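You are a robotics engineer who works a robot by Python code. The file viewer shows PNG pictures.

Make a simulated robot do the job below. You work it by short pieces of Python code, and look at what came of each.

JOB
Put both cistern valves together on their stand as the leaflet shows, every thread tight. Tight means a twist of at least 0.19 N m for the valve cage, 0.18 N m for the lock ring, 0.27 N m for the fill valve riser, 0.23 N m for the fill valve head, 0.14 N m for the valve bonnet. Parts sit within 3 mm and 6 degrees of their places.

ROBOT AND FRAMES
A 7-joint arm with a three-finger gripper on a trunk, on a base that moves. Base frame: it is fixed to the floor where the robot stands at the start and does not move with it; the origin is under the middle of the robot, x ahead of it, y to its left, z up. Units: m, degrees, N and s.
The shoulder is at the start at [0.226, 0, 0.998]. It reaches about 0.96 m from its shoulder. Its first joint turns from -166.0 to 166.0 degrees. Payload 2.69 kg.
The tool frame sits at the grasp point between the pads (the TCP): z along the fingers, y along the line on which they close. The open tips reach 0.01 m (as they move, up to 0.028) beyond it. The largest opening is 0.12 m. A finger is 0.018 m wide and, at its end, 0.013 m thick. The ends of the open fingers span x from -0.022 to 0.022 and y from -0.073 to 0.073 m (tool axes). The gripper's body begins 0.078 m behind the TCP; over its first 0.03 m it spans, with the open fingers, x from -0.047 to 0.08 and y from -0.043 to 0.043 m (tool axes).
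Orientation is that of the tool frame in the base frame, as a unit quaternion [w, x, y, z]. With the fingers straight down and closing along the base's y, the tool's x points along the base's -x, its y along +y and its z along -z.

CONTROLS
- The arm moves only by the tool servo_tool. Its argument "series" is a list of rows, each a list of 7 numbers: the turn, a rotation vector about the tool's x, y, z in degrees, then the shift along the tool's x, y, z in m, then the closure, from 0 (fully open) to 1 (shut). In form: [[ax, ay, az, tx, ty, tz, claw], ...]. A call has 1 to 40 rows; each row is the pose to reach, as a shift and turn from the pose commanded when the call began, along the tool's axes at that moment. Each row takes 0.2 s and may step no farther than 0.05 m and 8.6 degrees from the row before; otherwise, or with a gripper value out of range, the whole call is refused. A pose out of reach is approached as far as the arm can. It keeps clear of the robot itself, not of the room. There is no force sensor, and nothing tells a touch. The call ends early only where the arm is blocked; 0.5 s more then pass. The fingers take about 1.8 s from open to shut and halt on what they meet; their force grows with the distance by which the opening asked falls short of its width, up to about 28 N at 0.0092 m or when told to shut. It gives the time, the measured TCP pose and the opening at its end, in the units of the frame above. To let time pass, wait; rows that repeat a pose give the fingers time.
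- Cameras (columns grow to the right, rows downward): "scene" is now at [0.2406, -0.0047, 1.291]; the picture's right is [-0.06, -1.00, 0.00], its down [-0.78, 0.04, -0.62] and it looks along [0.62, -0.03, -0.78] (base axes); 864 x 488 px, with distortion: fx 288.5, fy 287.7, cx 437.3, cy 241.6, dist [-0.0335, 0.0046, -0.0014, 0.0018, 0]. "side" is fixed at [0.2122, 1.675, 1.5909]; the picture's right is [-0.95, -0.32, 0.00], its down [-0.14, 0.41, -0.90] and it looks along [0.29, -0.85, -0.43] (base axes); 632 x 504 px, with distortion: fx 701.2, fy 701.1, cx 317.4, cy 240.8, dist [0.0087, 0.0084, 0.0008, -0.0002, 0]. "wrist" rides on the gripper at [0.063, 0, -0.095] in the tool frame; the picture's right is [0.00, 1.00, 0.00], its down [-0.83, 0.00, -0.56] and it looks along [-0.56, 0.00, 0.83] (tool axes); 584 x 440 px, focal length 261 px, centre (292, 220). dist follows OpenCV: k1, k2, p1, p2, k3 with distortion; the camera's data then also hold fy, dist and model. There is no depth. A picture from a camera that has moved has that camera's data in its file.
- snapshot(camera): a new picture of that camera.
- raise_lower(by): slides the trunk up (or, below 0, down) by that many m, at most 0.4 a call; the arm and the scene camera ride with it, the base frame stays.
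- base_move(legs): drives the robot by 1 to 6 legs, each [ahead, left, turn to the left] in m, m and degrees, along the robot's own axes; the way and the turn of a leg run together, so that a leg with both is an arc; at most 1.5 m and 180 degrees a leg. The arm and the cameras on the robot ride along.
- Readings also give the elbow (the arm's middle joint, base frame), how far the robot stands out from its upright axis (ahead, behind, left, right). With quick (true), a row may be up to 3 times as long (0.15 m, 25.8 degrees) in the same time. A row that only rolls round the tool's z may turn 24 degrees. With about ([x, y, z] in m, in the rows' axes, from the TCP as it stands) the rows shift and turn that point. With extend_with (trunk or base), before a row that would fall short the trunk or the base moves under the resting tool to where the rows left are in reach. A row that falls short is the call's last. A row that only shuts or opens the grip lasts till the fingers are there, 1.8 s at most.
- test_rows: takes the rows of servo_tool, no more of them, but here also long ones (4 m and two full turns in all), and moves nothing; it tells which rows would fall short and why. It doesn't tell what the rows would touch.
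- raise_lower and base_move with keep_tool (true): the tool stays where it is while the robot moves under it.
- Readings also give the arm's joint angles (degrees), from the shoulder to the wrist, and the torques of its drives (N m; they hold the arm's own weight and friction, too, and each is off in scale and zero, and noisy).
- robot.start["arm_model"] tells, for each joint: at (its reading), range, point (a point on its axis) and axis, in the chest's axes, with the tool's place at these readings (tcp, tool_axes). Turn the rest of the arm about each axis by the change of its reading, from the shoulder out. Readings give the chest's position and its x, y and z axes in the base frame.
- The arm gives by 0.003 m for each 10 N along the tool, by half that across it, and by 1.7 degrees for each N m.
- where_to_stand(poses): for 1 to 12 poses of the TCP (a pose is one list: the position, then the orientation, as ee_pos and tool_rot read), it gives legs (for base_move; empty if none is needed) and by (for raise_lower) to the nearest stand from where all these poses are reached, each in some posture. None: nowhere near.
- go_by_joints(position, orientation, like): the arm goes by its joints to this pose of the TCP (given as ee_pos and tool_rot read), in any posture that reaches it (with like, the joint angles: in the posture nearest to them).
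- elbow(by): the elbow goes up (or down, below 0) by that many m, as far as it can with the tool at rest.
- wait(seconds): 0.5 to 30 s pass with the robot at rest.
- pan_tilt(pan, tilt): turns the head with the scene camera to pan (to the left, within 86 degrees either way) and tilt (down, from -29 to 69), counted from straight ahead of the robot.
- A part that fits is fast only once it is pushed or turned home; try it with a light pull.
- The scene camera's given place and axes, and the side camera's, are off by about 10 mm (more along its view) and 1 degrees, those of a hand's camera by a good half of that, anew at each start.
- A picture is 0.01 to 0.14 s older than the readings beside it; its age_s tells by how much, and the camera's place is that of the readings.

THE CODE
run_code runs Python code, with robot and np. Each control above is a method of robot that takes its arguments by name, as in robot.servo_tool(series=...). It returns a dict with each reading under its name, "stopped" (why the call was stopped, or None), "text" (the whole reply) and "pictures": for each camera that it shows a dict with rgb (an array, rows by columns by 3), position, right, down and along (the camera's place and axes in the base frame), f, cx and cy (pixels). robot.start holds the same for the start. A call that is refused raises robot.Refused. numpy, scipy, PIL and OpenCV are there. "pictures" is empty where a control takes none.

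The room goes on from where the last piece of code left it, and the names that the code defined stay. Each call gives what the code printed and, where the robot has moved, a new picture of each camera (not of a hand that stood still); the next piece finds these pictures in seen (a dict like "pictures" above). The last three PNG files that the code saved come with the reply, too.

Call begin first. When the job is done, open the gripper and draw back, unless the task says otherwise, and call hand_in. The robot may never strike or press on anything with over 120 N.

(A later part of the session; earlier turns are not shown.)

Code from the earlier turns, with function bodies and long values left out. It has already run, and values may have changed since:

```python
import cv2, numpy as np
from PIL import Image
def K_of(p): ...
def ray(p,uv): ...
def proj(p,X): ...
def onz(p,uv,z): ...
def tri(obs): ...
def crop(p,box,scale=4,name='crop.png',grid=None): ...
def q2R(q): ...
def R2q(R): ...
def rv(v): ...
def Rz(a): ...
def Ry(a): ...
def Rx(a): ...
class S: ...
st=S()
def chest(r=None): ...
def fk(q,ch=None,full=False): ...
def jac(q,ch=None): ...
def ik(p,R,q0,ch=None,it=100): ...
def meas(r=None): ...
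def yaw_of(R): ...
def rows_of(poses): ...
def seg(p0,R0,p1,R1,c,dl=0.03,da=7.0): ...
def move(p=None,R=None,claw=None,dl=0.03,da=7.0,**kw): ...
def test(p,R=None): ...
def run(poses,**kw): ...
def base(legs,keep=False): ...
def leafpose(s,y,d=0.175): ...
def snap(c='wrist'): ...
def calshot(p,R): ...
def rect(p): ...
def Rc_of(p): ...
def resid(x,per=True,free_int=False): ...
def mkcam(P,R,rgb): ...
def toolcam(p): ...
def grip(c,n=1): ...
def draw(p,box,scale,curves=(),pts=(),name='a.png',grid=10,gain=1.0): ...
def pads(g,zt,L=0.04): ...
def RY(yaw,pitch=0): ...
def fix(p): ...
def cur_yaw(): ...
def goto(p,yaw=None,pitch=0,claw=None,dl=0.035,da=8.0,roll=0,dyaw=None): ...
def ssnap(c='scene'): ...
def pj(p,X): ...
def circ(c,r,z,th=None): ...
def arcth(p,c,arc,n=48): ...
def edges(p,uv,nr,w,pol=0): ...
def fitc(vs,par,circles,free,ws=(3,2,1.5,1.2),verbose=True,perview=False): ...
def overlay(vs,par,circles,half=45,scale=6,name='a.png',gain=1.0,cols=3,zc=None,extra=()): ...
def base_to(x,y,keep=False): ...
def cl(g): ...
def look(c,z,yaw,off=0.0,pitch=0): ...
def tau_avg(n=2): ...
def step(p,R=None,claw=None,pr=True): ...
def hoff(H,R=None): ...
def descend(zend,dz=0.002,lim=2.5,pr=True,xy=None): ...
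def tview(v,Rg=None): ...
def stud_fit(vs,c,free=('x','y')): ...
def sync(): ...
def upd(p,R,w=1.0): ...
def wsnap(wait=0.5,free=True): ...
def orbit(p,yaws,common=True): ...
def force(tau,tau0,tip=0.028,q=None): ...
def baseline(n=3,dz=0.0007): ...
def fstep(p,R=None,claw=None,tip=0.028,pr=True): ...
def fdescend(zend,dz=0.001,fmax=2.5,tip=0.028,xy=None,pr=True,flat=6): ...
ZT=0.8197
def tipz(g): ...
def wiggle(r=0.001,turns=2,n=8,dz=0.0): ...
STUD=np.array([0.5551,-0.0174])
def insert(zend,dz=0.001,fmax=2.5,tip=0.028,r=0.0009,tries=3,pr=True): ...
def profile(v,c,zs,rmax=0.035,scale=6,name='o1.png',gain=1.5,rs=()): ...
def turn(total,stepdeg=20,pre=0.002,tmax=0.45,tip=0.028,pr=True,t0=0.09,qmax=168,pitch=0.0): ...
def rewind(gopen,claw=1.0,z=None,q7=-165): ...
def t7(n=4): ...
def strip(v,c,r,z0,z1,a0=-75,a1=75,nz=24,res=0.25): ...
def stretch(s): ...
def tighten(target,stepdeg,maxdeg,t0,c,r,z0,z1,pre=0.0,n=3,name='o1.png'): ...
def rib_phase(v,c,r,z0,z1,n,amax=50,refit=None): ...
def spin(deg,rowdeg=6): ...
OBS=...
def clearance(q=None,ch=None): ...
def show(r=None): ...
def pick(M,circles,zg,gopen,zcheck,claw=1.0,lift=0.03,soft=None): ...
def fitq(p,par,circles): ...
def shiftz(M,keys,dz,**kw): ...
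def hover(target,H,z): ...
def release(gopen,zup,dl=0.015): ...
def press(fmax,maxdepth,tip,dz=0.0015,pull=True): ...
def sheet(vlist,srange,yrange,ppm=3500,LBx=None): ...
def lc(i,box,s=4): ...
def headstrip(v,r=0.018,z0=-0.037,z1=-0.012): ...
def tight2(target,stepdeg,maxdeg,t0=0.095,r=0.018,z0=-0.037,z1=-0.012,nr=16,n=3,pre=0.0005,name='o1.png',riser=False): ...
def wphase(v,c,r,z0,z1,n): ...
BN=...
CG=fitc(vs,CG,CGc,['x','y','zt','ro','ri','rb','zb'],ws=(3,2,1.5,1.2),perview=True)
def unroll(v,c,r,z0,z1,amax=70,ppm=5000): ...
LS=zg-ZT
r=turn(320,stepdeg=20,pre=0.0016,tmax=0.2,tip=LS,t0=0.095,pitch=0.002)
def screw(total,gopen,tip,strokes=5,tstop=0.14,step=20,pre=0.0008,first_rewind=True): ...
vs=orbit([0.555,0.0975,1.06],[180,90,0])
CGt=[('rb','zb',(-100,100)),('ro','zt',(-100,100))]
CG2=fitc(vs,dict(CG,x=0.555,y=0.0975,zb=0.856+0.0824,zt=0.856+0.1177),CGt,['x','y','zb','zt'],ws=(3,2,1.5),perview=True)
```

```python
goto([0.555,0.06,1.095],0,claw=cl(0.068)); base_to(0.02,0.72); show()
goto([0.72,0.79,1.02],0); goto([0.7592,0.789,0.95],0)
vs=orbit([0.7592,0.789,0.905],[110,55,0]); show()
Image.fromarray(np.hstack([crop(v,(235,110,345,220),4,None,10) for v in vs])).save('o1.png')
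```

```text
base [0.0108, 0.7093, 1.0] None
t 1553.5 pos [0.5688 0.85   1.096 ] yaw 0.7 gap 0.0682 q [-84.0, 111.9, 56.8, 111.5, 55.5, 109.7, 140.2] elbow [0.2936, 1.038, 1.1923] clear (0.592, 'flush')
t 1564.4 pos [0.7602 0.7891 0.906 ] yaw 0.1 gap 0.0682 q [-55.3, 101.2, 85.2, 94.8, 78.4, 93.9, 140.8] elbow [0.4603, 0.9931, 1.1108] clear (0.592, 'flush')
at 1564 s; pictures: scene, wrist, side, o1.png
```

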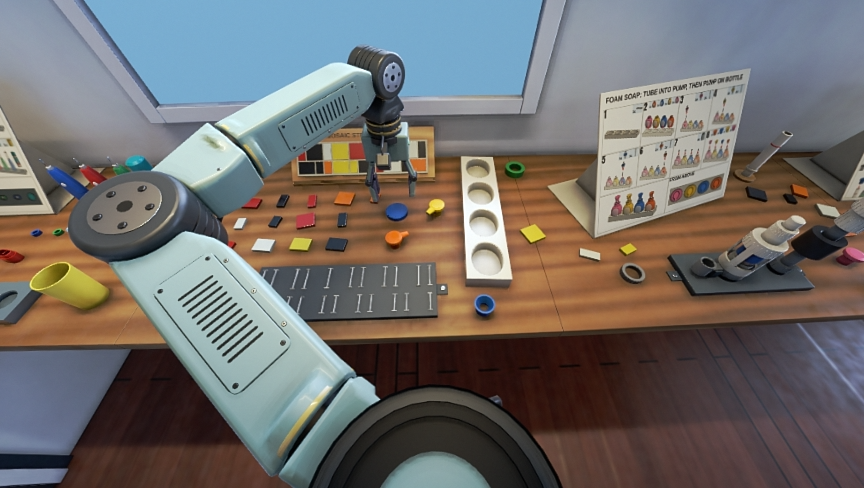

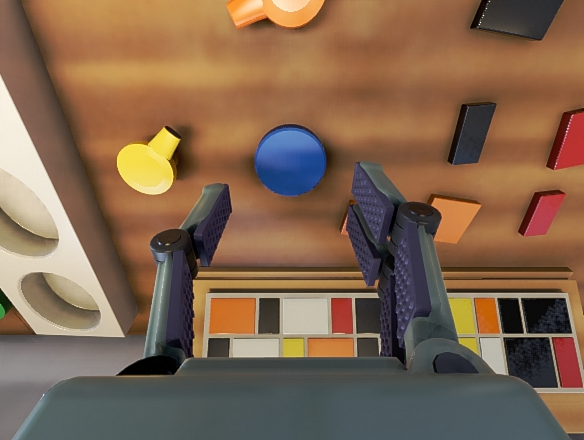

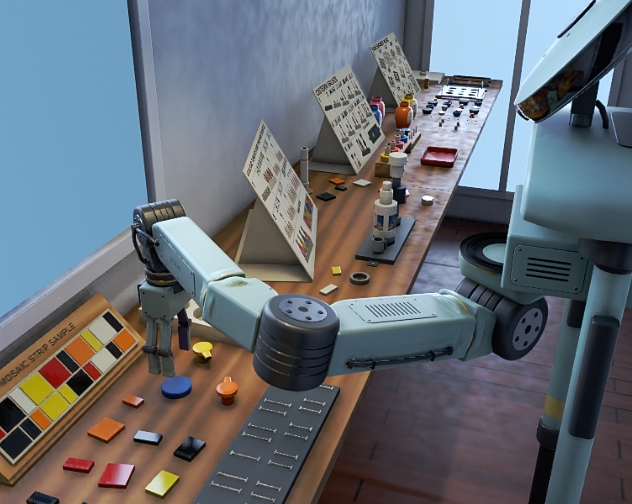

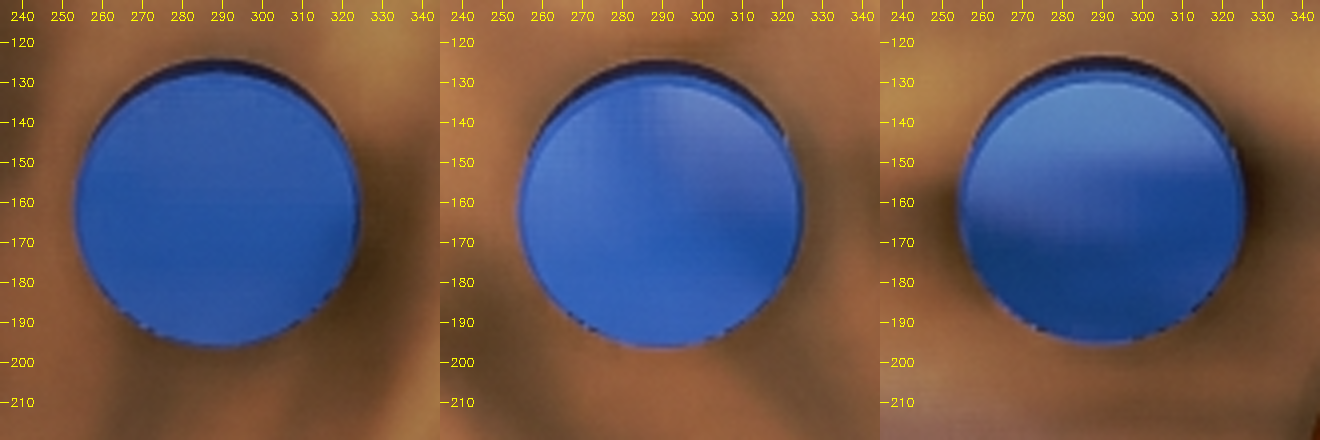

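```python
X,e=tri([(vs[0],(288.7,161.7)),(vs[1],(289.7,162)),(vs[2],(290,161.3))]);print(X,e)
CP=dict(x=X[0],y=X[1],r=0.0262,zt=0.829)
CPc=[('r','zt',(90,270)),('r',ZT,(-70,70))]
CP=fitc(vs,CP,CPc+[('r','zt',(-60,60))],['x','y','r','zt'],ws=(2,1.5,1.2),perview=True)
overlay(vs,CP,CPc+[('r','zt',(-60,60))],half=50,scale=4,name='o2.png')
goto([CP['x'],CP['y'],0.905],20)
zg=ZT+0.002+tipz(0.052); zc0=zg
zg,v,vg=pick(CP,CPc,zg,0.068,0.875,soft=0.05)
zg=(zg+zc0)/2; LS=zg-ZT; va=wsnap(); print('LS',LS); show()
Hc=[('r','zt',(-60,60)),('r','zt',(130,230)),('r','zb',(-55,55))]
H=dict(CP,x=0,y=0,zt=CP['zt']-zg,zb=-LS)
Hg=fitc([tview(vg)],H,Hc,['x','y'],ws=(3,2,1.5))
H=fitc([tview(va)],H,Hc,['x','y'],ws=(3,2,1.5))
Image.fromarray(np.hstack([overlay([tview(x)],H,Hc,half=60,scale=5,name=None,gain=1.3) for x in (vg,va)])).save('o1.png')
```

```text
[0.7603 0.7888 0.8227] [array([ 0.4, -0.3]), array([ 0. , -0.1]), array([0.4, 0.4])]
{'x': 0.7601, 'y': 0.7887, 'r': 0.0266, 'zt': 0.8288} n 188 med px 0.11 [[0.2, 0.2, 0.2], [0.0, 0.0, 0.0], [-0.3, -0.2, -0.6]]
check offset mm [-0.1 -0.1] edge score 1.00 gap 0.0682
at grip height: part - tcp mm [0.4 0.4] edge score 0.98
gripped at z 0.8502 gap 0.052
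LS 0.03048621093004411
t 1572.5 pos [0.7601 0.7892 0.8798] yaw 19.8 gap 0.052 q [-55.6, 100.4, 88.2, 95.9, 79.4, 90.8, 120.7] elbow [0.4586, 0.9912, 1.1054] clear (0.592, 'flush')
{'x': 0.0005, 'y': 0.0003, 'r': 0.0266, 'zt': np.float64(-0.0213), 'zb': np.float64(-0.0305)} n 46 med px 0.15 
{'x': 0.0004, 'y': 0.0003, 'r': 0.0266, 'zt': np.float64(-0.0213), 'zb': np.float64(-0.0305)} n 46 med px 0.33
at 1572 s; pictures: scene, wrist, side, o2.png, o1.png
```

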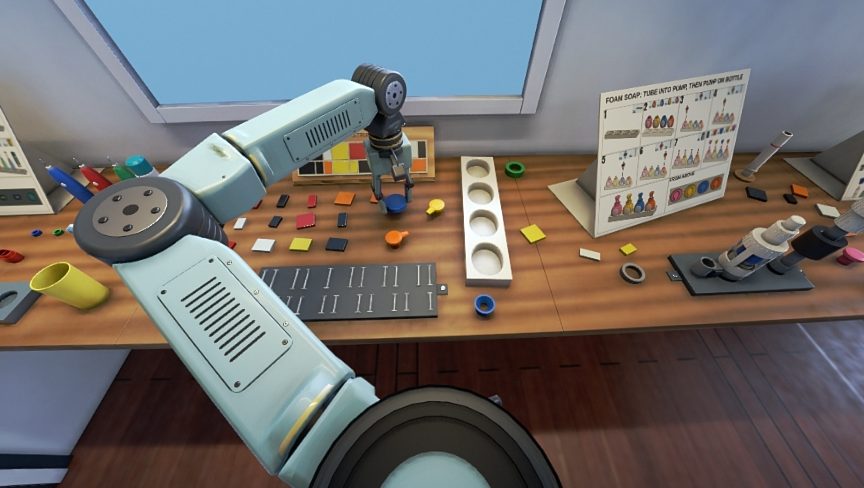

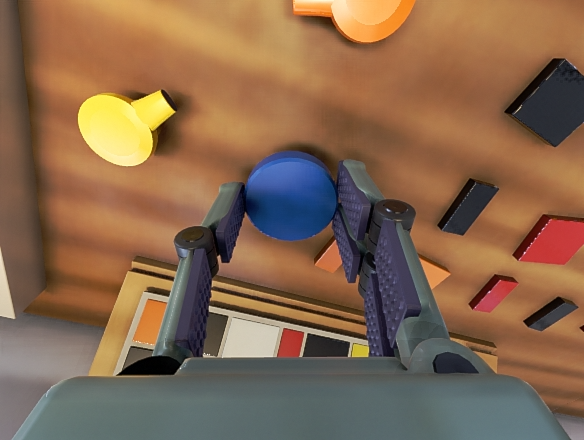

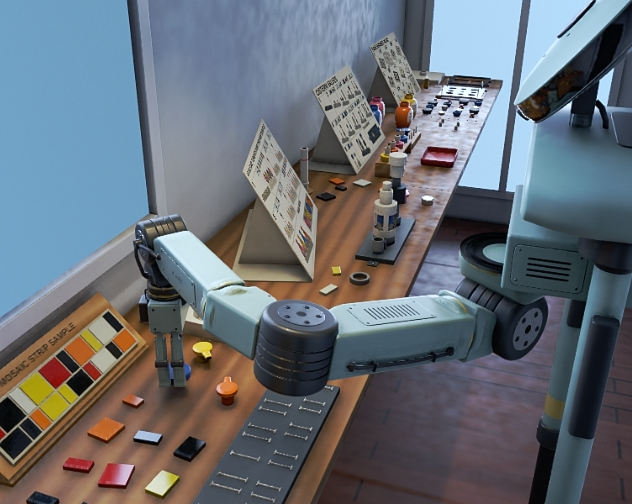

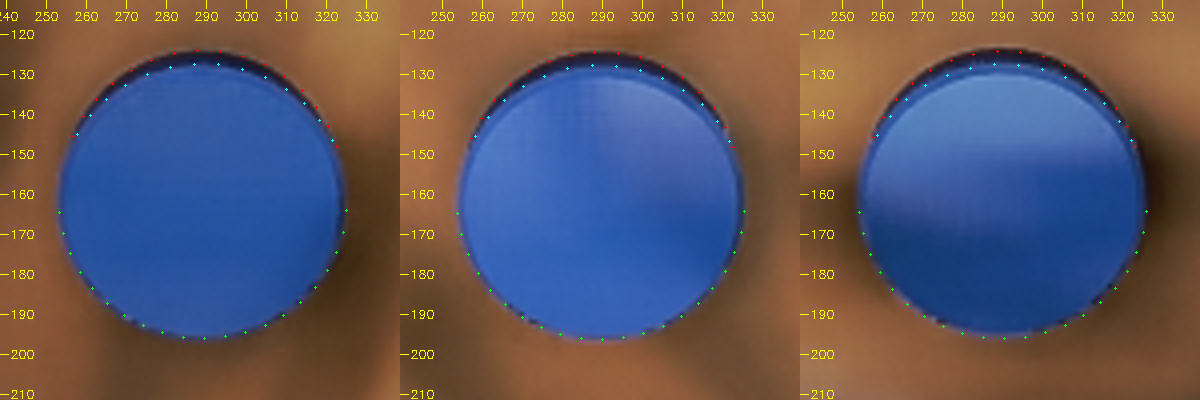

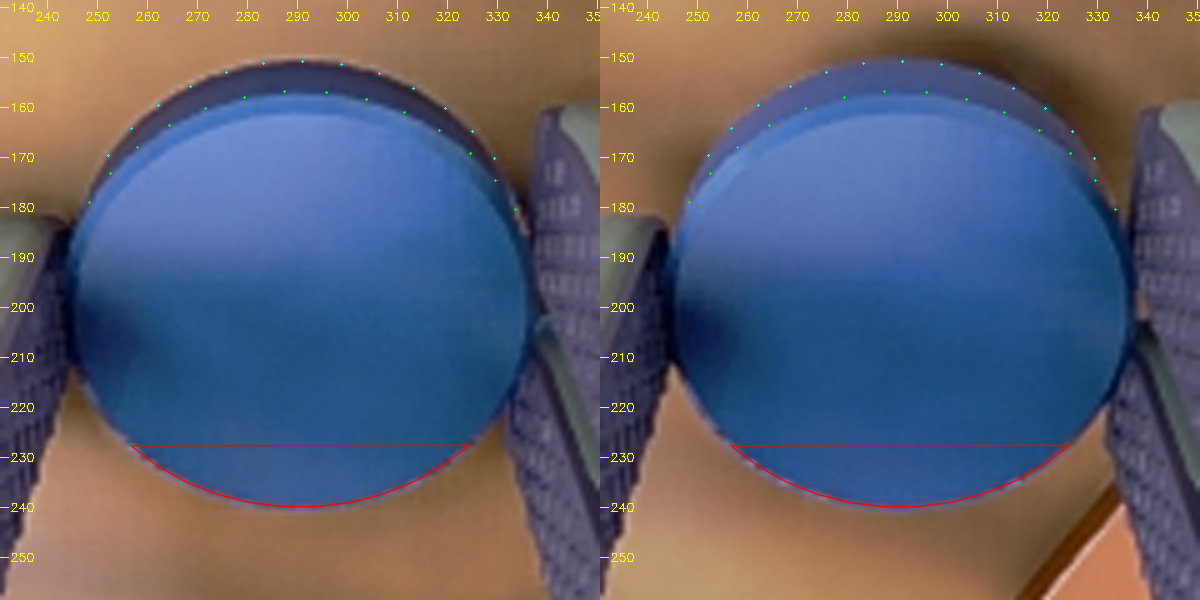

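```python
goto([0.73,0.79,1.0],10); goto([0.555,0.80,1.10],0); show()
base_to(0.02,-0.2); show()
BNt=[('r','zt',(95,265)),('r','zt',(-60,60))]
v1=look(STUD,1.088,0,off=0.052); show()
A1=fitc([v1],dict(BN,x=STUD[0],y=STUD[1],zt=1.025),BNt,['x','y'])
v2=look(STUD,1.082,70,off=0.05); show()
A2=fitc([v2],A1,BNt,['x','y'])
A3=fitc([v1,v2],A1,BNt,['x','y','zt'],perview=True)
Image.fromarray(np.hstack([overlay([v1],A1,BNt,half=55,scale=5,name=None),overlay([v2],A2,BNt,half=55,scale=5,name=None)])).save('o1.png')
```

```text
t 1575.2 pos [0.5534 0.8013 1.0998] yaw 0.2 gap 0.052 q [-79.4, 111.3, 52.7, 115.8, 52.8, 110.5, 130.4] elbow [0.3181, 1.0335, 1.1899] clear (0.592, 'flush')
base [0.0137, -0.1951, 0.2] None
t 1582.5 pos [ 0.5605 -0.1121  1.1001] yaw -0.8 gap 0.052 q [-79.2, 111.3, 52.8, 115.7, 52.7, 110.6, 130.4] elbow [0.3299, 0.1243, 1.1893] clear (0.178, 'fill')
t 1584.4 pos [ 0.605  -0.0182  1.0908] yaw 0.2 gap 0.052 q [-82.6, 109.8, 59.9, 104.2, 61.2, 112.0, 147.4] elbow [0.3117, 0.1324, 1.1764] clear (0.185, 'fill')
{'x': 0.555, 'y': -0.0184, 'r': 0.0228, 'zt': 1.025, 'rb': 0.0223} n 40 med px 0.26 
t 1587.1 pos [0.5705 0.0306 1.0834] yaw 70.2 gap 0.052 q [-93.6, 112.1, 62.0, 106.3, 59.3, 107.9, 86.7] elbow [0.2488, 0.139, 1.1911] clear (0.21, 'fill')
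{'x': 0.5547, 'y': -0.0184, 'r': 0.0228, 'zt': 1.025, 'rb': 0.0223} n 40 med px 0.27 
{'x': 0.5548, 'y': -0.0183, 'r': 0.0228, 'zt': 1.0265, 'rb': 0.0223} n 83 med px 0.14 [[0.1, 0.0, 0.0], [-0.1, -0.0, -0.0]]
at 1587 s; pictures: scene, wrist, side, o1.png
```

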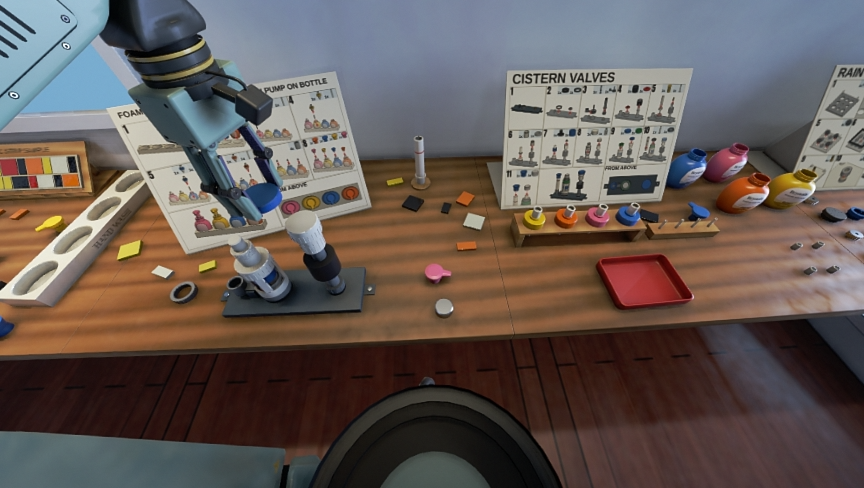

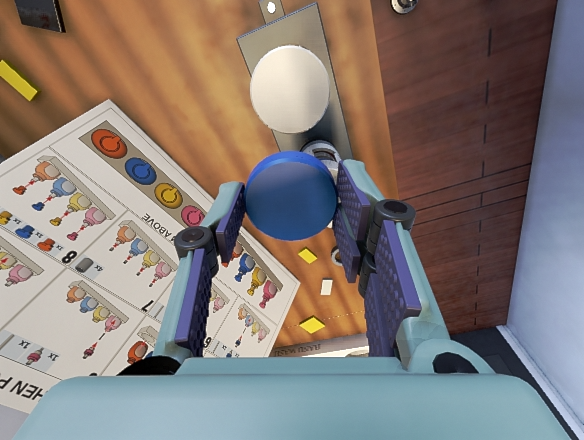

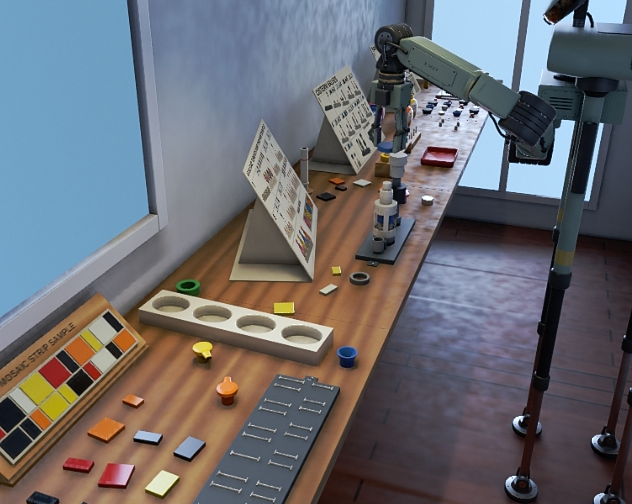

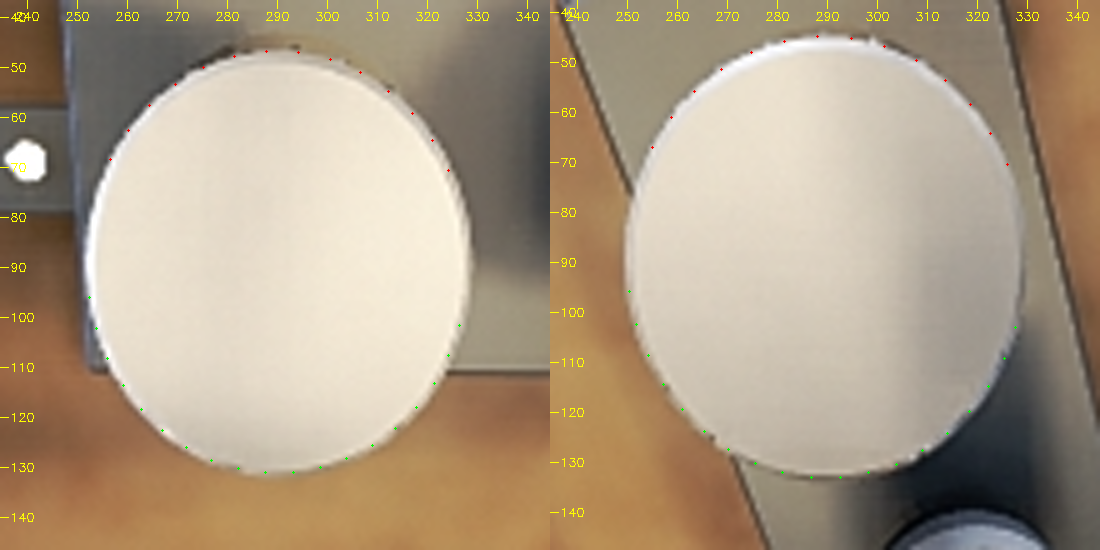

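```python
c=np.array([0.5548,-0.0183])
goto(st.p,30)
v3=hover(c,H,1.026+LS+0.005); show()
baseline()
ok=insert(1.026+LS-0.010,dz=0.001,fmax=2.5,tip=LS,tries=2); print(ok, 'cap bottom',st.r['ee_pos'][2]-LS)
v=wsnap(0,False); Image.fromarray(np.hstack([overlay([tview(x)],H,Hc,half=65,scale=4,name=None,gain=1.3) for x in (v3,v)])).save('o1.png')
```

```text
hover: held at [ 0.5553 -0.0183] target [ 0.5548 -0.0183]
t 1591.6 pos [ 0.555  -0.0185  1.0609] yaw 30.0 gap 0.052 q [-93.6, 110.8, 60.2, 115.6, 57.2, 105.3, 118.0] elbow [0.2514, 0.1369, 1.1829] clear (0.191, 'fill')
cmd [ 0.5549 -0.0188  1.0604] z 1.0616 d [-0.8 -0.5  1.2] F [-0.1  0.   1.2] rot [0. 0. 0.] gap 0.052 t7 0.1
cmd [ 0.5549 -0.0188  1.0594] z 1.0589 d [-1.2  0.1 -0.5] F [-0.2 -0.2  0.6] rot [0. 0. 0.] gap 0.052 t7 0.08
cmd [ 0.5549 -0.0188  1.0584] z 1.0580 d [-1.5  0.9 -0.4] F [-0.2 -0.1  0.3] rot [0. 0. 0.] gap 0.052 t7 0.06
cmd [ 0.5549 -0.0188  1.0574] z 1.0571 d [-0.3  0.8 -0.3] F [-0.2  0.   0.2] rot [0. 0. 0.] gap 0.052 t7 0.07
cmd [ 0.5549 -0.0188  1.0564] z 1.0545 d [ 0.1 -0.2 -1.9] F [-0.   0.   0.5] rot [0. 0. 0.] gap 0.052 t7 0.06
cmd [ 0.5549 -0.0188  1.0554] z 1.0541 d [ 0.5 -0.6 -1.3] F [-1.3  2.   1.9] rot [0.1 0.  0.1] gap 0.052 t7 0.07
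cmd [ 0.5549 -0.0188  1.0544] z 1.0540 d [ 0.5 -0.5 -0.4] F [-0.4  0.9  2.4] rot [ 0.2 -0.1  0.1] gap 0.052 t7 0.14
cmd [ 0.5549 -0.0188  1.0534] z 1.0555 d [-0.1  0.6  2.1] F [-0.3  1.3  4.4] rot [ 0.3 -0.   0. ] gap 0.052 t7 0.1
force stop at z 1.0555 [-0.3  1.3  4.4]
after wiggle: z 1.0543 d [-0.3  1.1  0.9] F [-0.9  1.2 -0. ]
cmd [ 0.5549 -0.0188  1.0524] z 1.0527 d [ 0.4 -0.5  0.3] F [-0.5  0.5  1.7] rot [ 0.  -0.1 -0.1] gap 0.052 t7 0.12
cmd [ 0.5549 -0.0188  1.0514] z 1.0515 d [1.  0.1 0.1] F [-0.3  0.3  0.8] rot [ 0.  -0.1 -0.1] gap 0.052 t7 0.06
cmd [ 0.5549 -0.0188  1.0504] z 1.0513 d [-0.6  0.9  0.9] F [-0.3  0.3  0.7] rot [ 0.  -0.1 -0.1] gap 0.052 t7 0.11
cmd [ 0.5549 -0.0188  1.0494] z 1.0502 d [-0.2  2.1  0.8] F [0.9 1.8 0.1] rot [0.  0.  0.1] gap 0.052 t7 0.05
cmd [ 0.5549 -0.0188  1.0484] z 1.0497 d [-0.1  2.   1.3] F [0.6 3.4 1.7] rot [0.1 0.  0.1] gap 0.052 t7 0.12
cmd [ 0.5549 -0.0188  1.0474] z 1.0500 d [-0.1  0.6  2.6] F [0.1 3.8 5.3] rot [0.1 0.  0.1] gap 0.052 t7 0.09
force stop at z 1.0500 [0.1 3.8 5.3]
after wiggle: z 1.0499 d [0.1 0.7 2.5] F [0.3 1.4 2.2]
after wiggle: z 1.0499 d [0.  0.7 2.5] F [2.1 1.5 2.2]
False cap bottom 1.019413789069956
at 1611 s; pictures: scene, wrist, side, o1.png
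```

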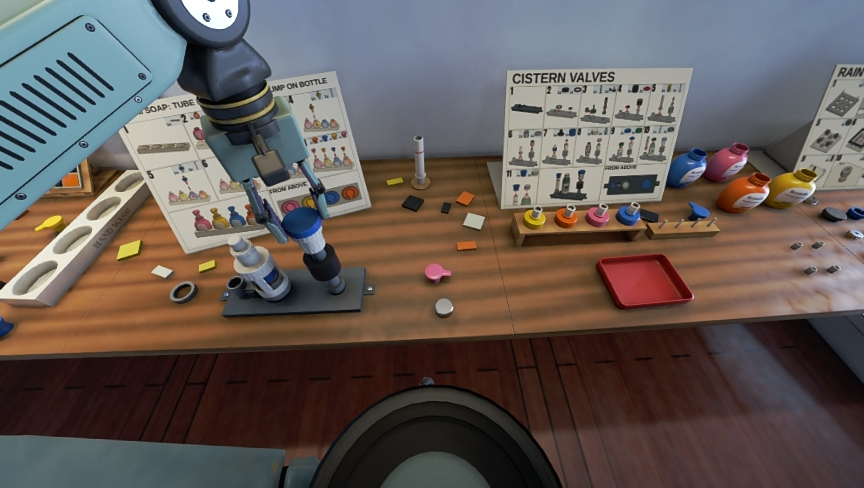

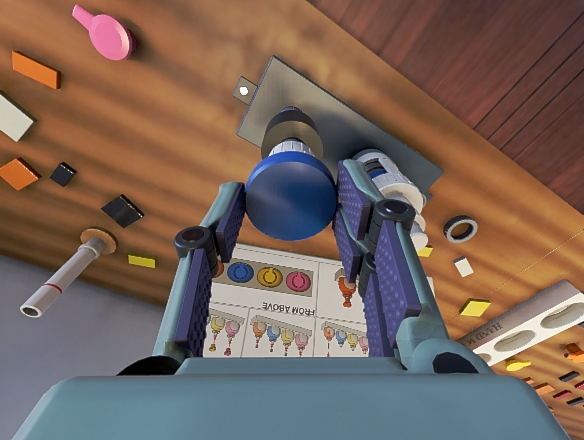

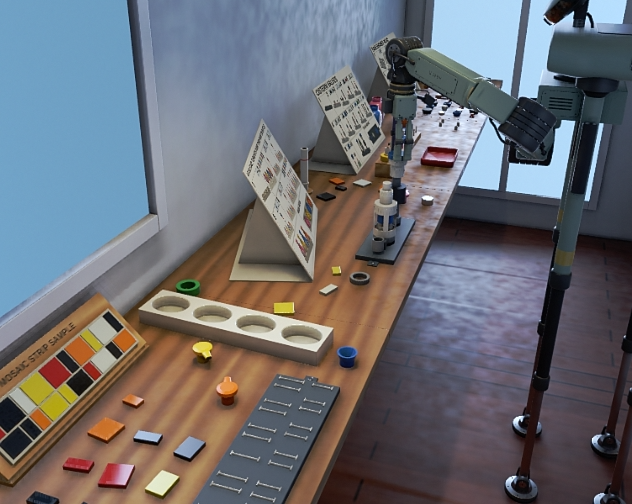

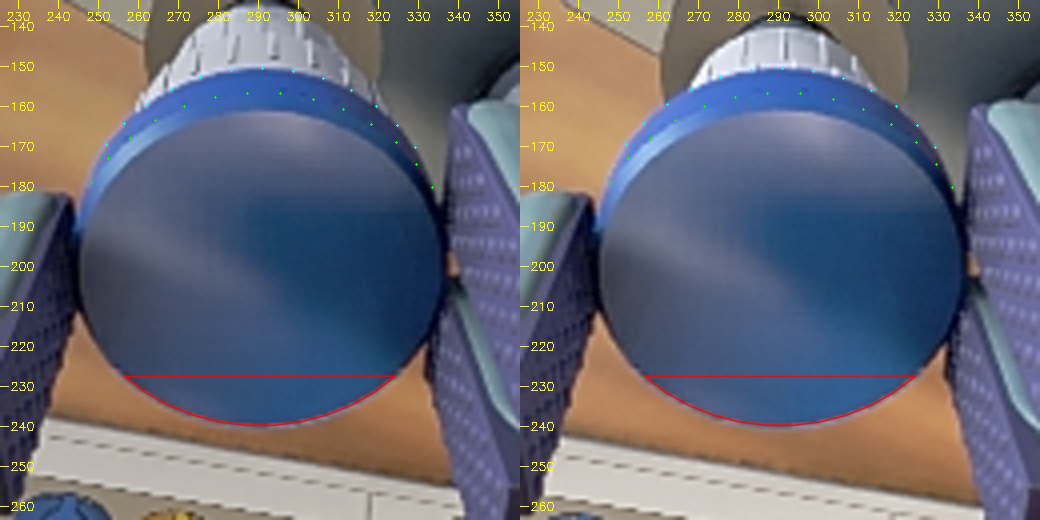

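```python
move(st.p+[0.0002,0.0006,0])
zs=press(17,0.014,LS)
v=wsnap(0,False); overlay([tview(v)],H,Hc,half=65,scale=4,name='o1.png',gain=1.3); None
```

```text
cmd [ 0.5551 -0.0182  1.0459] z 1.0497 d [-0.4  0.2  3.8] F [0.2 0.9 6.8] rot [-0.1 -0.1  0. ] gap 0.052 t7 0.05
cmd [ 0.5551 -0.0182  1.0444] z 1.0497 d [-0.4  0.2  5.3] F [0.2 1.3 8.4] rot [-0.1 -0.1  0. ] gap 0.052 t7 0.08
cmd [ 0.5551 -0.0182  1.0429] z 1.0496 d [-0.5  0.2  6.7] F [ 0.5  1.5 12.1] rot [-0.  -0.2  0. ] gap 0.052 t7 0.08
cmd [ 0.5551 -0.0182  1.0414] z 1.0479 d [-1.2  0.4  6.5] F [-1.9  1.4 14.3] rot [ 0.1 -0.2  0. ] gap 0.052 t7 0.07
cmd [ 0.5551 -0.0182  1.0399] z 1.0475 d [-0.6 -0.3  7.6] F [-2.7  2.  14.6] rot [ 0.1 -0.2  0. ] gap 0.052 t7 0.06
cmd [ 0.5551 -0.0182  1.0384] z 1.0451 d [-0.1 -0.5  6.7] F [-2.3  2.2 15.3] rot [ 0.2 -0.2  0. ] gap 0.052 t7 0.08
cmd [ 0.5551 -0.0182  1.0369] z 1.0448 d [0.  1.3 7.9] F [-2.2  2.4 15.6] rot [ 0.3 -0.3  0. ] gap 0.052 t7 0.1
cmd [ 0.5551 -0.0182  1.0359] z 1.0450 d [-0.2  0.4  9.1] F [ 0.8  2.1 15.4] rot [ 0.2 -0.3  0. ] gap 0.052 t7 0.07
moved 4.9 mm; part bottom z 1.0145
cmd [ 0.5551 -0.0182  1.0465] z 1.0448 d [ 0.1  0.4 -1.7] F [-2.8  4.1 -1.8] rot [ 0.4 -0.   0. ] gap 0.052 t7 0.06
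cmd [ 0.5551 -0.0182  1.048 ] z 1.0482 d [0.5 0.2 0.2] F [ 0.2  2.2 -1.1] rot [-0.1 -0.   0. ] gap 0.052 t7 0.12
cmd [ 0.5551 -0.0182  1.044 ] z 1.0434 d [ 0.3  0.  -0.6] F [-0.1  1.3  2.6] rot [-0.1 -0.1  0. ] gap 0.052 t7 0.11
cmd [ 0.5551 -0.0182  1.045 ] z 1.0436 d [ 0.3  0.  -1.4] F [ 0.3  0.6 -0.8] rot [-0.1 -0.   0. ] gap 0.052 t7 0.14
at 1618 s; pictures: scene, wrist, side, o1.png
```

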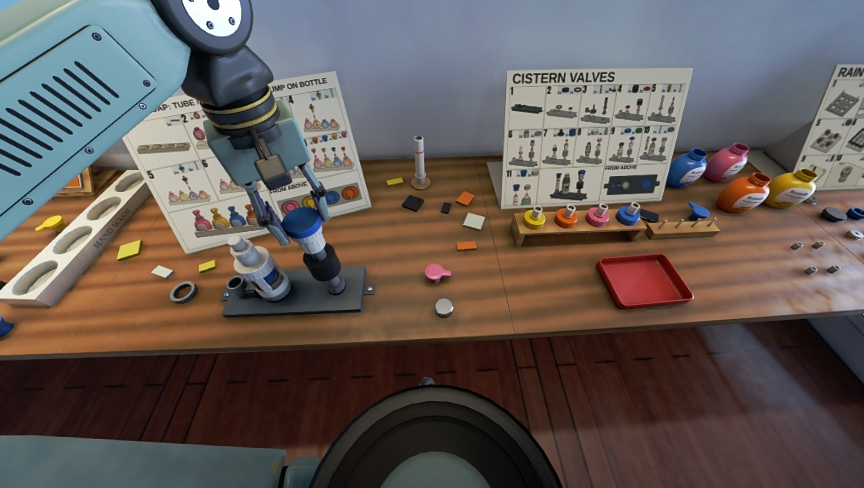

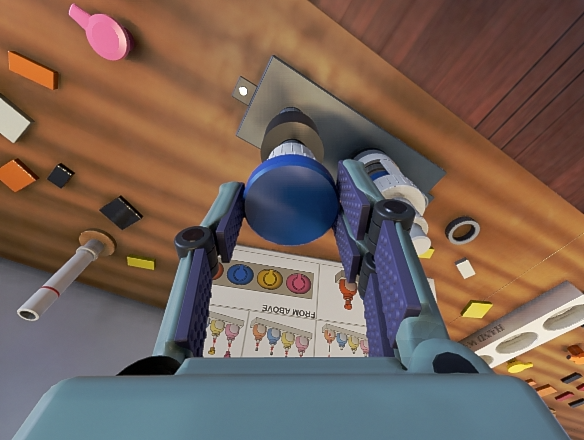

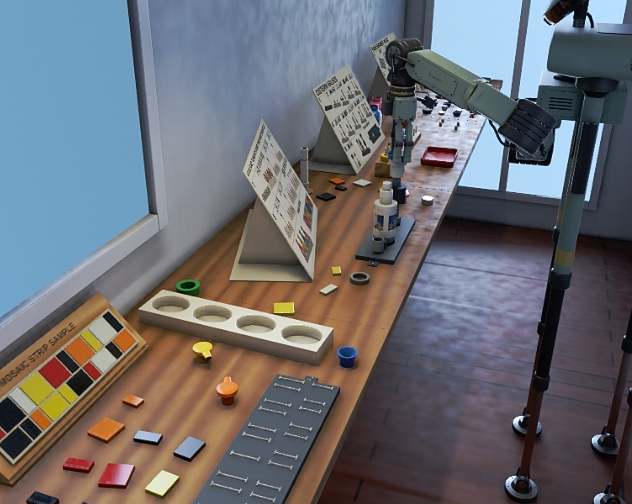

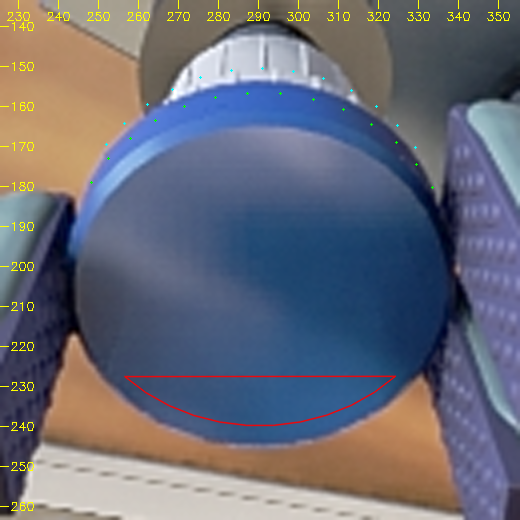

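```python
print(fdescend(st.p[2]-0.004,dz=0.001,fmax=3,tip=LS))
release(0.068,1.085); vcap0=wsnap()
CPt=[('r','zt',(95,265)),('r','zt',(-60,60))]
C0=fitc([vcap0],dict(CP,x=c[0],y=c[1],zt=1.0285),CPt,['x','y','zt'])
grip(1.0); print('gap',st.r['finger_gap'],tipz(0.0))
move([c[0],c[1],1.031+0.028+0.005],dl=0.008); baseline()
fdescend(1.031+0.028-0.022,dz=0.0015,fmax=32,tip=0.028,flat=12)
print('tips z',st.r['ee_pos'][2]-0.028)
move([st.p[0],st.p[1],st.r['ee_pos'][2]-0.001],dl=0.004); print(st.r['ee_pos'],force(st.r['joint torques'],st.tau0,0.028))
move([st.p[0],st.p[1],1.085],dl=0.01); grip(cl(0.068)); vcap1=wsnap()
C1=fitc([vcap1],C0,CPt,['x','y','zt'])
Image.fromarray(np.hstack([overlay([x],C0,CPt,half=55,scale=5,name=None,gain=1.3) for x in (vcap0,vcap1)])).save('o1.png')
```

```text
cmd [ 0.5551 -0.0182  1.044 ] z 1.0436 d [ 0.3  0.  -0.4] F [0.1 0.5 0.5] rot [-0.1 -0.   0. ] gap 0.052 t7 0.11
cmd [ 0.5551 -0.0182  1.043 ] z 1.0434 d [0.2 0.1 0.4] F [-0.4  0.6  2.6] rot [-0.1 -0.   0. ] gap 0.052 t7 0.1
cmd [ 0.5551 -0.0182  1.042 ] z 1.0433 d [0.2 0.  1.3] F [-0.1  0.7  4.8] rot [-0.1 -0.1  0. ] gap 0.052 t7 0.09
force stop at z 1.0433 [-0.1  0.7  4.8]
False
{'x': 0.5552, 'y': -0.0178, 'r': 0.0266, 'zt': 1.027} n 35 med px 0.08 
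gap 0.0 0.0275
cmd [ 0.5548 -0.0183  1.0625] z 1.0630 d [1.5 0.6 0.5] F [-0.2 -0.1  0.6] rot [-0.1 -0.1  0. ] gap 0.0 t7 0.09
cmd [ 0.5548 -0.0183  1.061 ] z 1.0613 d [ 0.6 -0.8  0.3] F [-0.5 -0.1  0.4] rot [-0.1 -0.1  0. ] gap 0.0 t7 0.07
cmd [ 0.5548 -0.0183  1.0595] z 1.0590 d [ 0.3 -0.6 -0.5] F [-0.2  0.   0.9] rot [-0.1 -0.1  0. ] gap 0.0 t7 0.1
cmd [ 0.5548 -0.0183  1.058 ] z 1.0585 d [0.9 0.4 0.5] F [-0.2  0.1  0.2] rot [-0.1 -0.1  0. ] gap 0.0 t7 0.07
cmd [ 0.5548 -0.0183  1.0565] z 1.0580 d [-1.1 -1.   1.5] F [0.5 0.1 0.8] rot [-0.1 -0.1  0. ] gap 0.0 t7 0.11
cmd [ 0.5548 -0.0183  1.055 ] z 1.0579 d [-1.1 -0.9  2.9] F [-0.  -2.4  1.8] rot [-0.1 -0.1  0. ] gap 0.0 t7 0.13
cmd [ 0.5548 -0.0183  1.0535] z 1.0578 d [-1.2 -0.7  4.3] F [-0.  -2.4  6.3] rot [-0.2 -0.2  0. ] gap 0.0 t7 0.09
cmd [ 0.5548 -0.0183  1.052 ] z 1.0577 d [-1.2 -0.8  5.7] F [ 0.7 -0.   9.8] rot [ 0.1 -0.2  0. ] gap 0.0 t7 0.07
cmd [ 0.5548 -0.0183  1.0505] z 1.0576 d [-1.3 -0.9  7.1] F [ 0.4  0.6 12.5] rot [ 0.1 -0.2  0. ] gap 0.0 t7 0.07
cmd [ 0.5548 -0.0183  1.049 ] z 1.0576 d [-1.3 -0.8  8.6] F [ 0.3 -1.  15.7] rot [-0.  -0.3  0. ] gap 0.0 t7 0.09
cmd [ 0.5548 -0.0183  1.0475] z 1.0575 d [-1.3 -0.8 10. ] F [ 0.7 -1.6 16.8] rot [-0.  -0.3  0. ] gap 0.0 t7 0.14
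cmd [ 0.5548 -0.0183  1.046 ] z 1.0575 d [-1.4 -0.8 11.5] F [ 0.9 -1.5 20.3] rot [ 0.  -0.4 -0.1] gap 0.0 t7 0.06
cmd [ 0.5548 -0.0183  1.0445] z 1.0569 d [-0.7 -1.5 12.4] F [ 1.1 -1.  22.7] rot [ 0.  -0.4 -0.1] gap 0.0 t7 0.07
cmd [ 0.5548 -0.0183  1.043 ] z 1.0569 d [-0.7 -1.5 13.9] F [ 1.2 -1.1 23.5] rot [ 0.  -0.4 -0.1] gap 0.0 t7 0.07
cmd [ 0.5548 -0.0183  1.0415] z 1.0568 d [-0.7 -1.5 15.3] F [-0.6 -0.7 27. ] rot [ 0.  -0.4 -0.1] gap 0.0 t7 0.08
cmd [ 0.5548 -0.0183  1.04  ] z 1.0568 d [-0.8 -1.5 16.8] F [ 1.4 -0.2 31.1] rot [ 0.  -0.5 -0.1] gap 0.0 t7 0.1
cmd [ 0.5548 -0.0183  1.0385] z 1.0568 d [-0.7 -1.6 18.3] F [-0.3 -0.1 32.8] rot [ 0.  -0.5 -0.1] gap 0.0 t7 0.08
force stop at z 1.0568 [-0.3 -0.1 32.8]
tips z 1.0288
[0.5544, -0.0196, 1.0573] [ 0.9926 -2.9028  1.443 ]
{'x': 0.5553, 'y': -0.0182, 'r': 0.0266, 'zt': 1.0279} n 36 med px 0.08
at 1638 s; pictures: scene, wrist, side, o1.png
```

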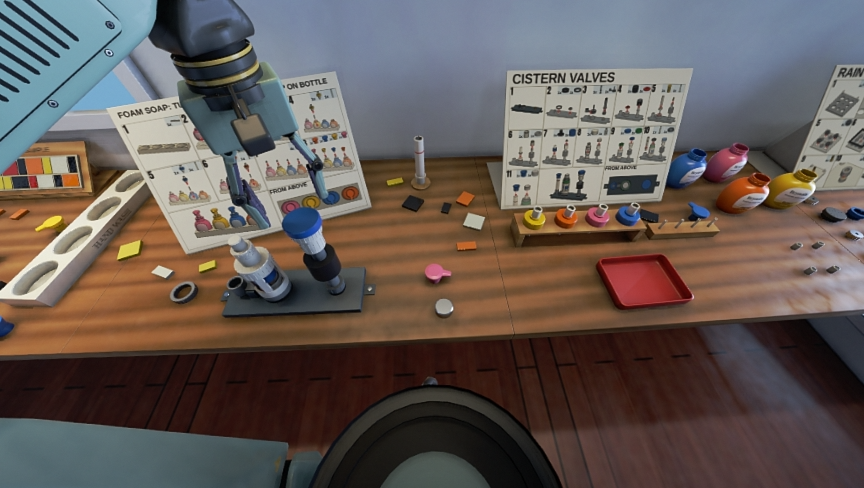

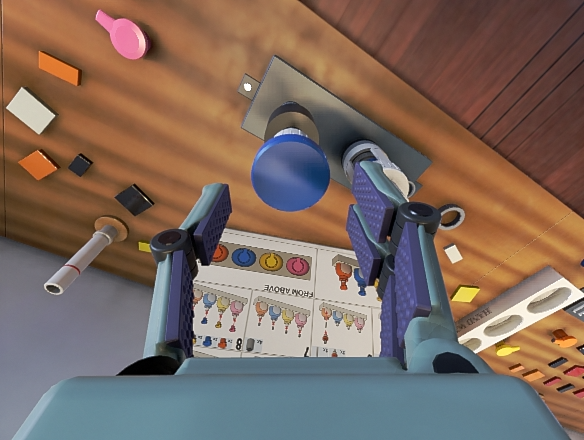

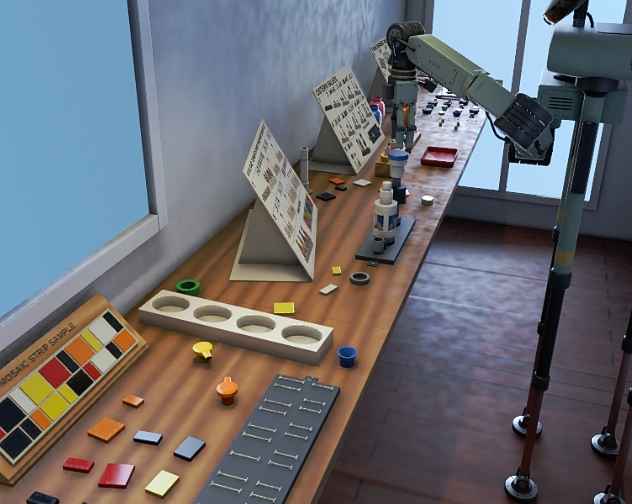

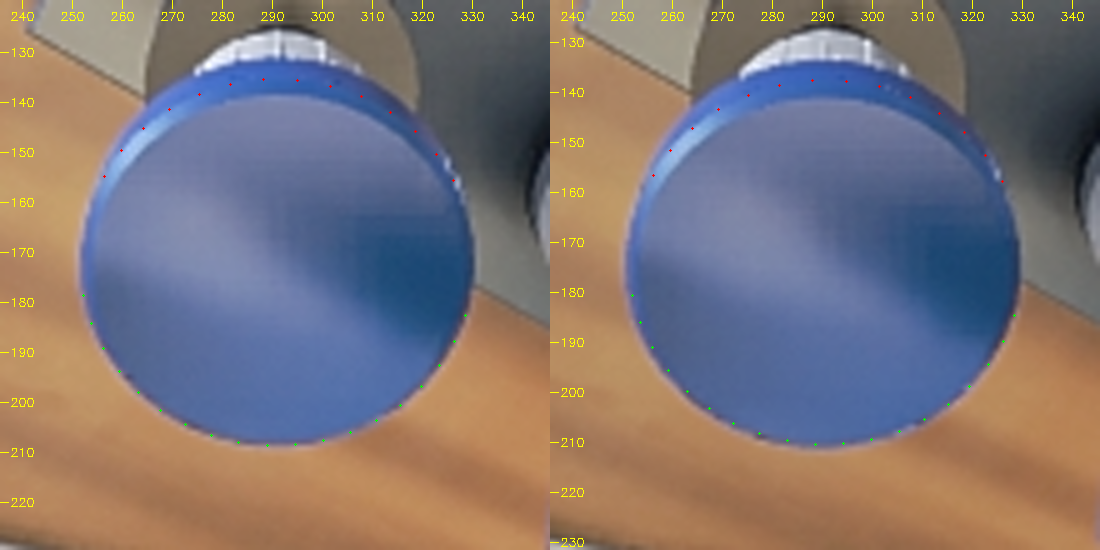

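```python
c=np.array([0.5552,-0.0180])
move([c[0],c[1],1.0195+0.002+tipz(0.052)+0.001],dl=0.008); st.tau0=np.mean([robot.wait(seconds=0.5)['joint torques'] for k in range(2)],0)
grip(cl(0.05)); grip(1.0); z0=st.p[2]; print('z0',z0,st.r['ee_pos'])
for dz in (0.001,0.002,0.003,0.004): fstep([st.p[0],st.p[1],z0+dz],tip=0.031)
vpull=wsnap(0,False)
for dz in (0.002,0,-0.0015,-0.003,-0.0045): fstep([st.p[0],st.p[1],z0+dz],tip=0.031)
vdown=wsnap(0,False)
move([st.p[0],st.p[1],z0-0.0005]); release(0.068,1.09)
Image.fromarray(np.hstack([crop(x,(230,120,350,250),4,None,10) for x in (vpull,vdown)])).save('o1.png')
```

```text
z0 1.0509666666666666 [0.5559, -0.0182, 1.0507]
cmd [ 0.5552 -0.018   1.052 ] z 1.0507 d [ 0.7 -0.2 -1.3] F [ 0.4 -0.2 -3. ] rot [ 0.1 -0.1  0. ] gap 0.0523 t7 0.1
cmd [ 0.5552 -0.018   1.053 ] z 1.0507 d [ 0.7 -0.2 -2.3] F [-0.1 -0.4 -4.8] rot [ 0.1 -0.1  0. ] gap 0.0523 t7 0.11
cmd [ 0.5552 -0.018   1.054 ] z 1.0557 d [-0.7  0.   1.7] F [-0.   0.  -0.8] rot [ 0.1 -0.2  0. ] gap 0.0523 t7 0.12
cmd [ 0.5552 -0.018   1.055 ] z 1.0552 d [-0.6  0.1  0.2] F [ 0.  -0.   0.5] rot [ 0.1 -0.2  0. ] gap 0.0523 t7 0.1
cmd [ 0.5552 -0.018   1.053 ] z 1.0536 d [0.2 0.7 0.6] F [ 0.6  0.6 -0.2] rot [ 0.1 -0.2  0. ] gap 0.0523 t7 0.05
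cmd [ 0.5552 -0.018   1.051 ] z 1.0505 d [-0.1  0.5 -0.5] F [0.3 0.1 1.8] rot [ 0.1 -0.2  0. ] gap 0.0523 t7 0.1
cmd [ 0.5552 -0.018   1.0495] z 1.0504 d [-0.2  0.5  0.9] F [0.2 0.3 4.9] rot [ 0.1 -0.2  0. ] gap 0.0523 t7 0.09
cmd [ 0.5552 -0.018   1.048 ] z 1.0503 d [-0.2  0.5  2.3] F [-0.1  0.6  6.5] rot [ 0.1 -0.2  0. ] gap 0.0523 t7 0.05
cmd [ 0.5552 -0.018   1.0465] z 1.0502 d [-0.3  0.5  3.7] F [ 0.4  0.8 10.2] rot [ 0.  -0.1  0. ] gap 0.0523 t7 0.1
at 1648 s; pictures: scene, wrist, side, o1.png
```

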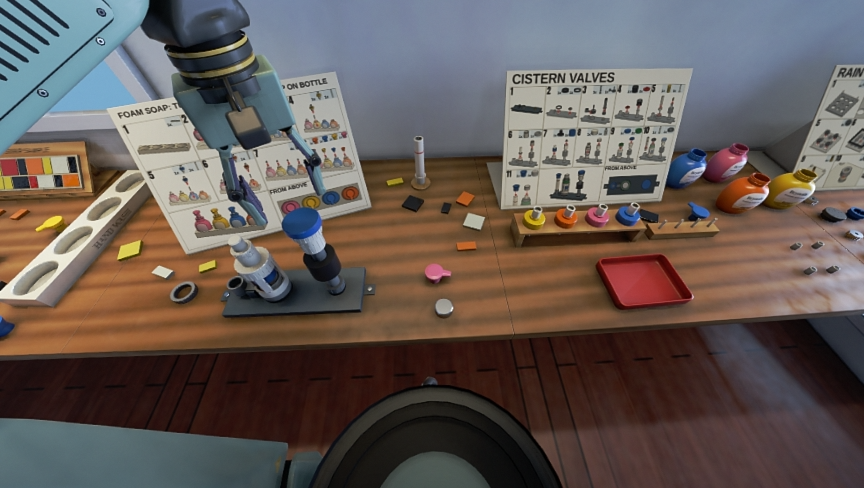

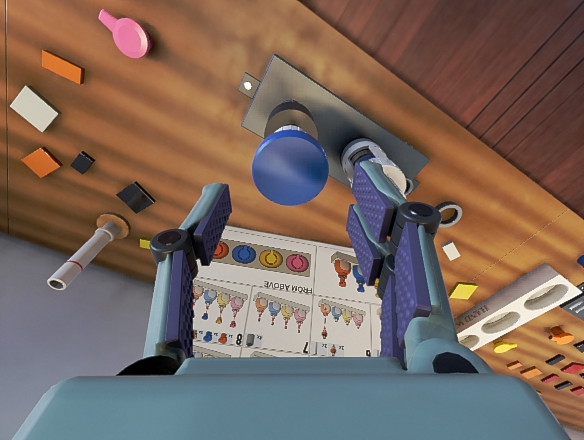

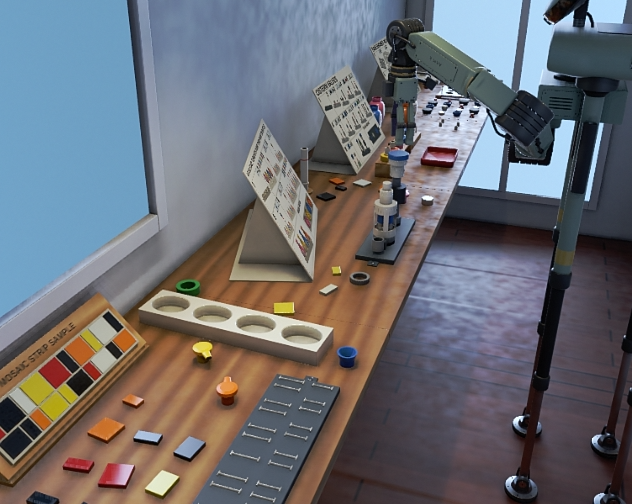

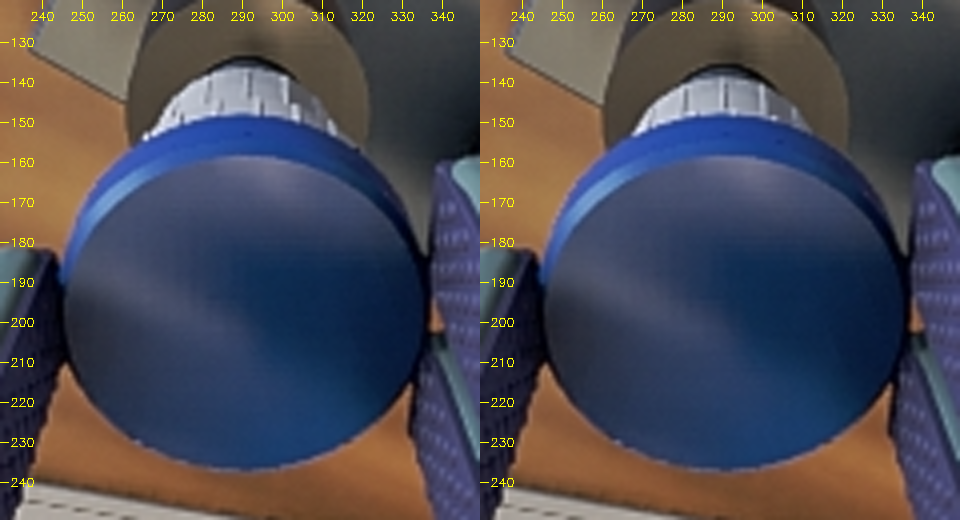

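```python
grip(1.0)
move([c[0],c[1],1.0625],dl=0.008); baseline(2)
fdescend(1.036,dz=0.003,fmax=27,tip=0.028,flat=12)
move([st.p[0],st.p[1],1.075],dl=0.006); grip(cl(0.068))
move([c[0],c[1],1.051],dl=0.008); st.tau0=np.mean([robot.wait(seconds=0.5)['joint torques'] for k in range(2)],0)
grip(cl(0.05)); grip(1.0); z0=st.p[2]; print('z0',z0,st.r['ee_pos'],force(st.r['joint torques'],st.tau0,0.031).round(1))
for dz in (0.0005,0.001): 
    F,d=fstep([st.p[0],st.p[1],z0+dz],tip=0.031)
    if F[2]<-2.2: break
for dz in (-0.002,-0.005,-0.001,-0.0005): fstep([st.p[0],st.p[1],z0+dz],tip=0.031)
grip(cl(0.068)); move([st.p[0],st.p[1],1.09],dl=0.012); OBS['fill']=(STUD,0.03,1.031)
```

```text
cmd [ 0.5552 -0.018   1.0595] z 1.0589 d [-0.4 -0.7 -0.6] F [-0.2  0.1 -0.2] rot [ 0.  -0.1  0. ] gap 0.0 t7 0.08
cmd [ 0.5552 -0.018   1.0565] z 1.0565 d [-0.2 -0.3 -0. ] F [-0.   0.   1.8] rot [ 0.1 -0.2  0. ] gap 0.0 t7 0.07
cmd [ 0.5552 -0.018   1.0535] z 1.0564 d [-0.3 -0.4  2.9] F [0.7 0.7 8.3] rot [ 0.2 -0.2  0. ] gap 0.0 t7 0.06
cmd [ 0.5552 -0.018   1.0505] z 1.0562 d [-0.3 -0.4  5.7] F [ 0.9  0.8 12.8] rot [ 0.1 -0.3  0. ] gap 0.0 t7 0.09
cmd [ 0.5552 -0.018   1.0475] z 1.0561 d [-0.4 -0.4  8.6] F [ 1.3  1.6 16.7] rot [ 0.1 -0.3  0. ] gap 0.0 t7 0.09
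cmd [ 0.5552 -0.018   1.0445] z 1.0561 d [-0.5 -0.4 11.6] F [ 1.9 -0.1 22.6] rot [ 0.1 -0.4  0. ] gap 0.0 t7 0.13
cmd [ 0.5552 -0.018   1.0415] z 1.0560 d [-0.5 -0.4 14.5] F [ 2.5  2.1 27.7] rot [ 0.1 -0.7  0. ] gap 0.0 t7 0.08
force stop at z 1.0560 [ 2.5  2.1 27.7]
z0 1.051 [0.5545, -0.0172, 1.0509] [ 0.1  0.1 -0.3]
cmd [ 0.5552 -0.018   1.0515] z 1.0509 d [-0.7  0.7 -0.6] F [ 0.2  0.1 -0.4] rot [ 0.  -0.1  0. ] gap 0.052 t7 0.11
cmd [ 0.5552 -0.018   1.052 ] z 1.0509 d [-0.6  0.8 -1.1] F [ 0.3 -0.1 -2.7] rot [ 0.  -0.1  0. ] gap 0.052 t7 0.13
cmd [ 0.5552 -0.018   1.049 ] z 1.0509 d [-0.7  0.7  1.9] F [-0.6  0.3  4.1] rot [ 0.  -0.1  0. ] gap 0.052 t7 0.05
cmd [ 0.5552 -0.018   1.046 ] z 1.0509 d [-0.8  0.7  4.9] F [-0.2  0.8  8.7] rot [ 0.1 -0.2  0. ] gap 0.052 t7 0.06
cmd [ 0.5552 -0.018   1.05  ] z 1.0509 d [-0.7  0.7  0.9] F [0.1 0.7 1.2] rot [ 0.  -0.1  0. ] gap 0.052 t7 0.1
cmd [ 0.5552 -0.018   1.0505] z 1.0509 d [-0.7  0.7  0.4] F [-0.3  0.4  2.2] rot [ 0.  -0.1  0. ] gap 0.052 t7 0.09
at 1666 s; pictures: scene, wrist, side
```

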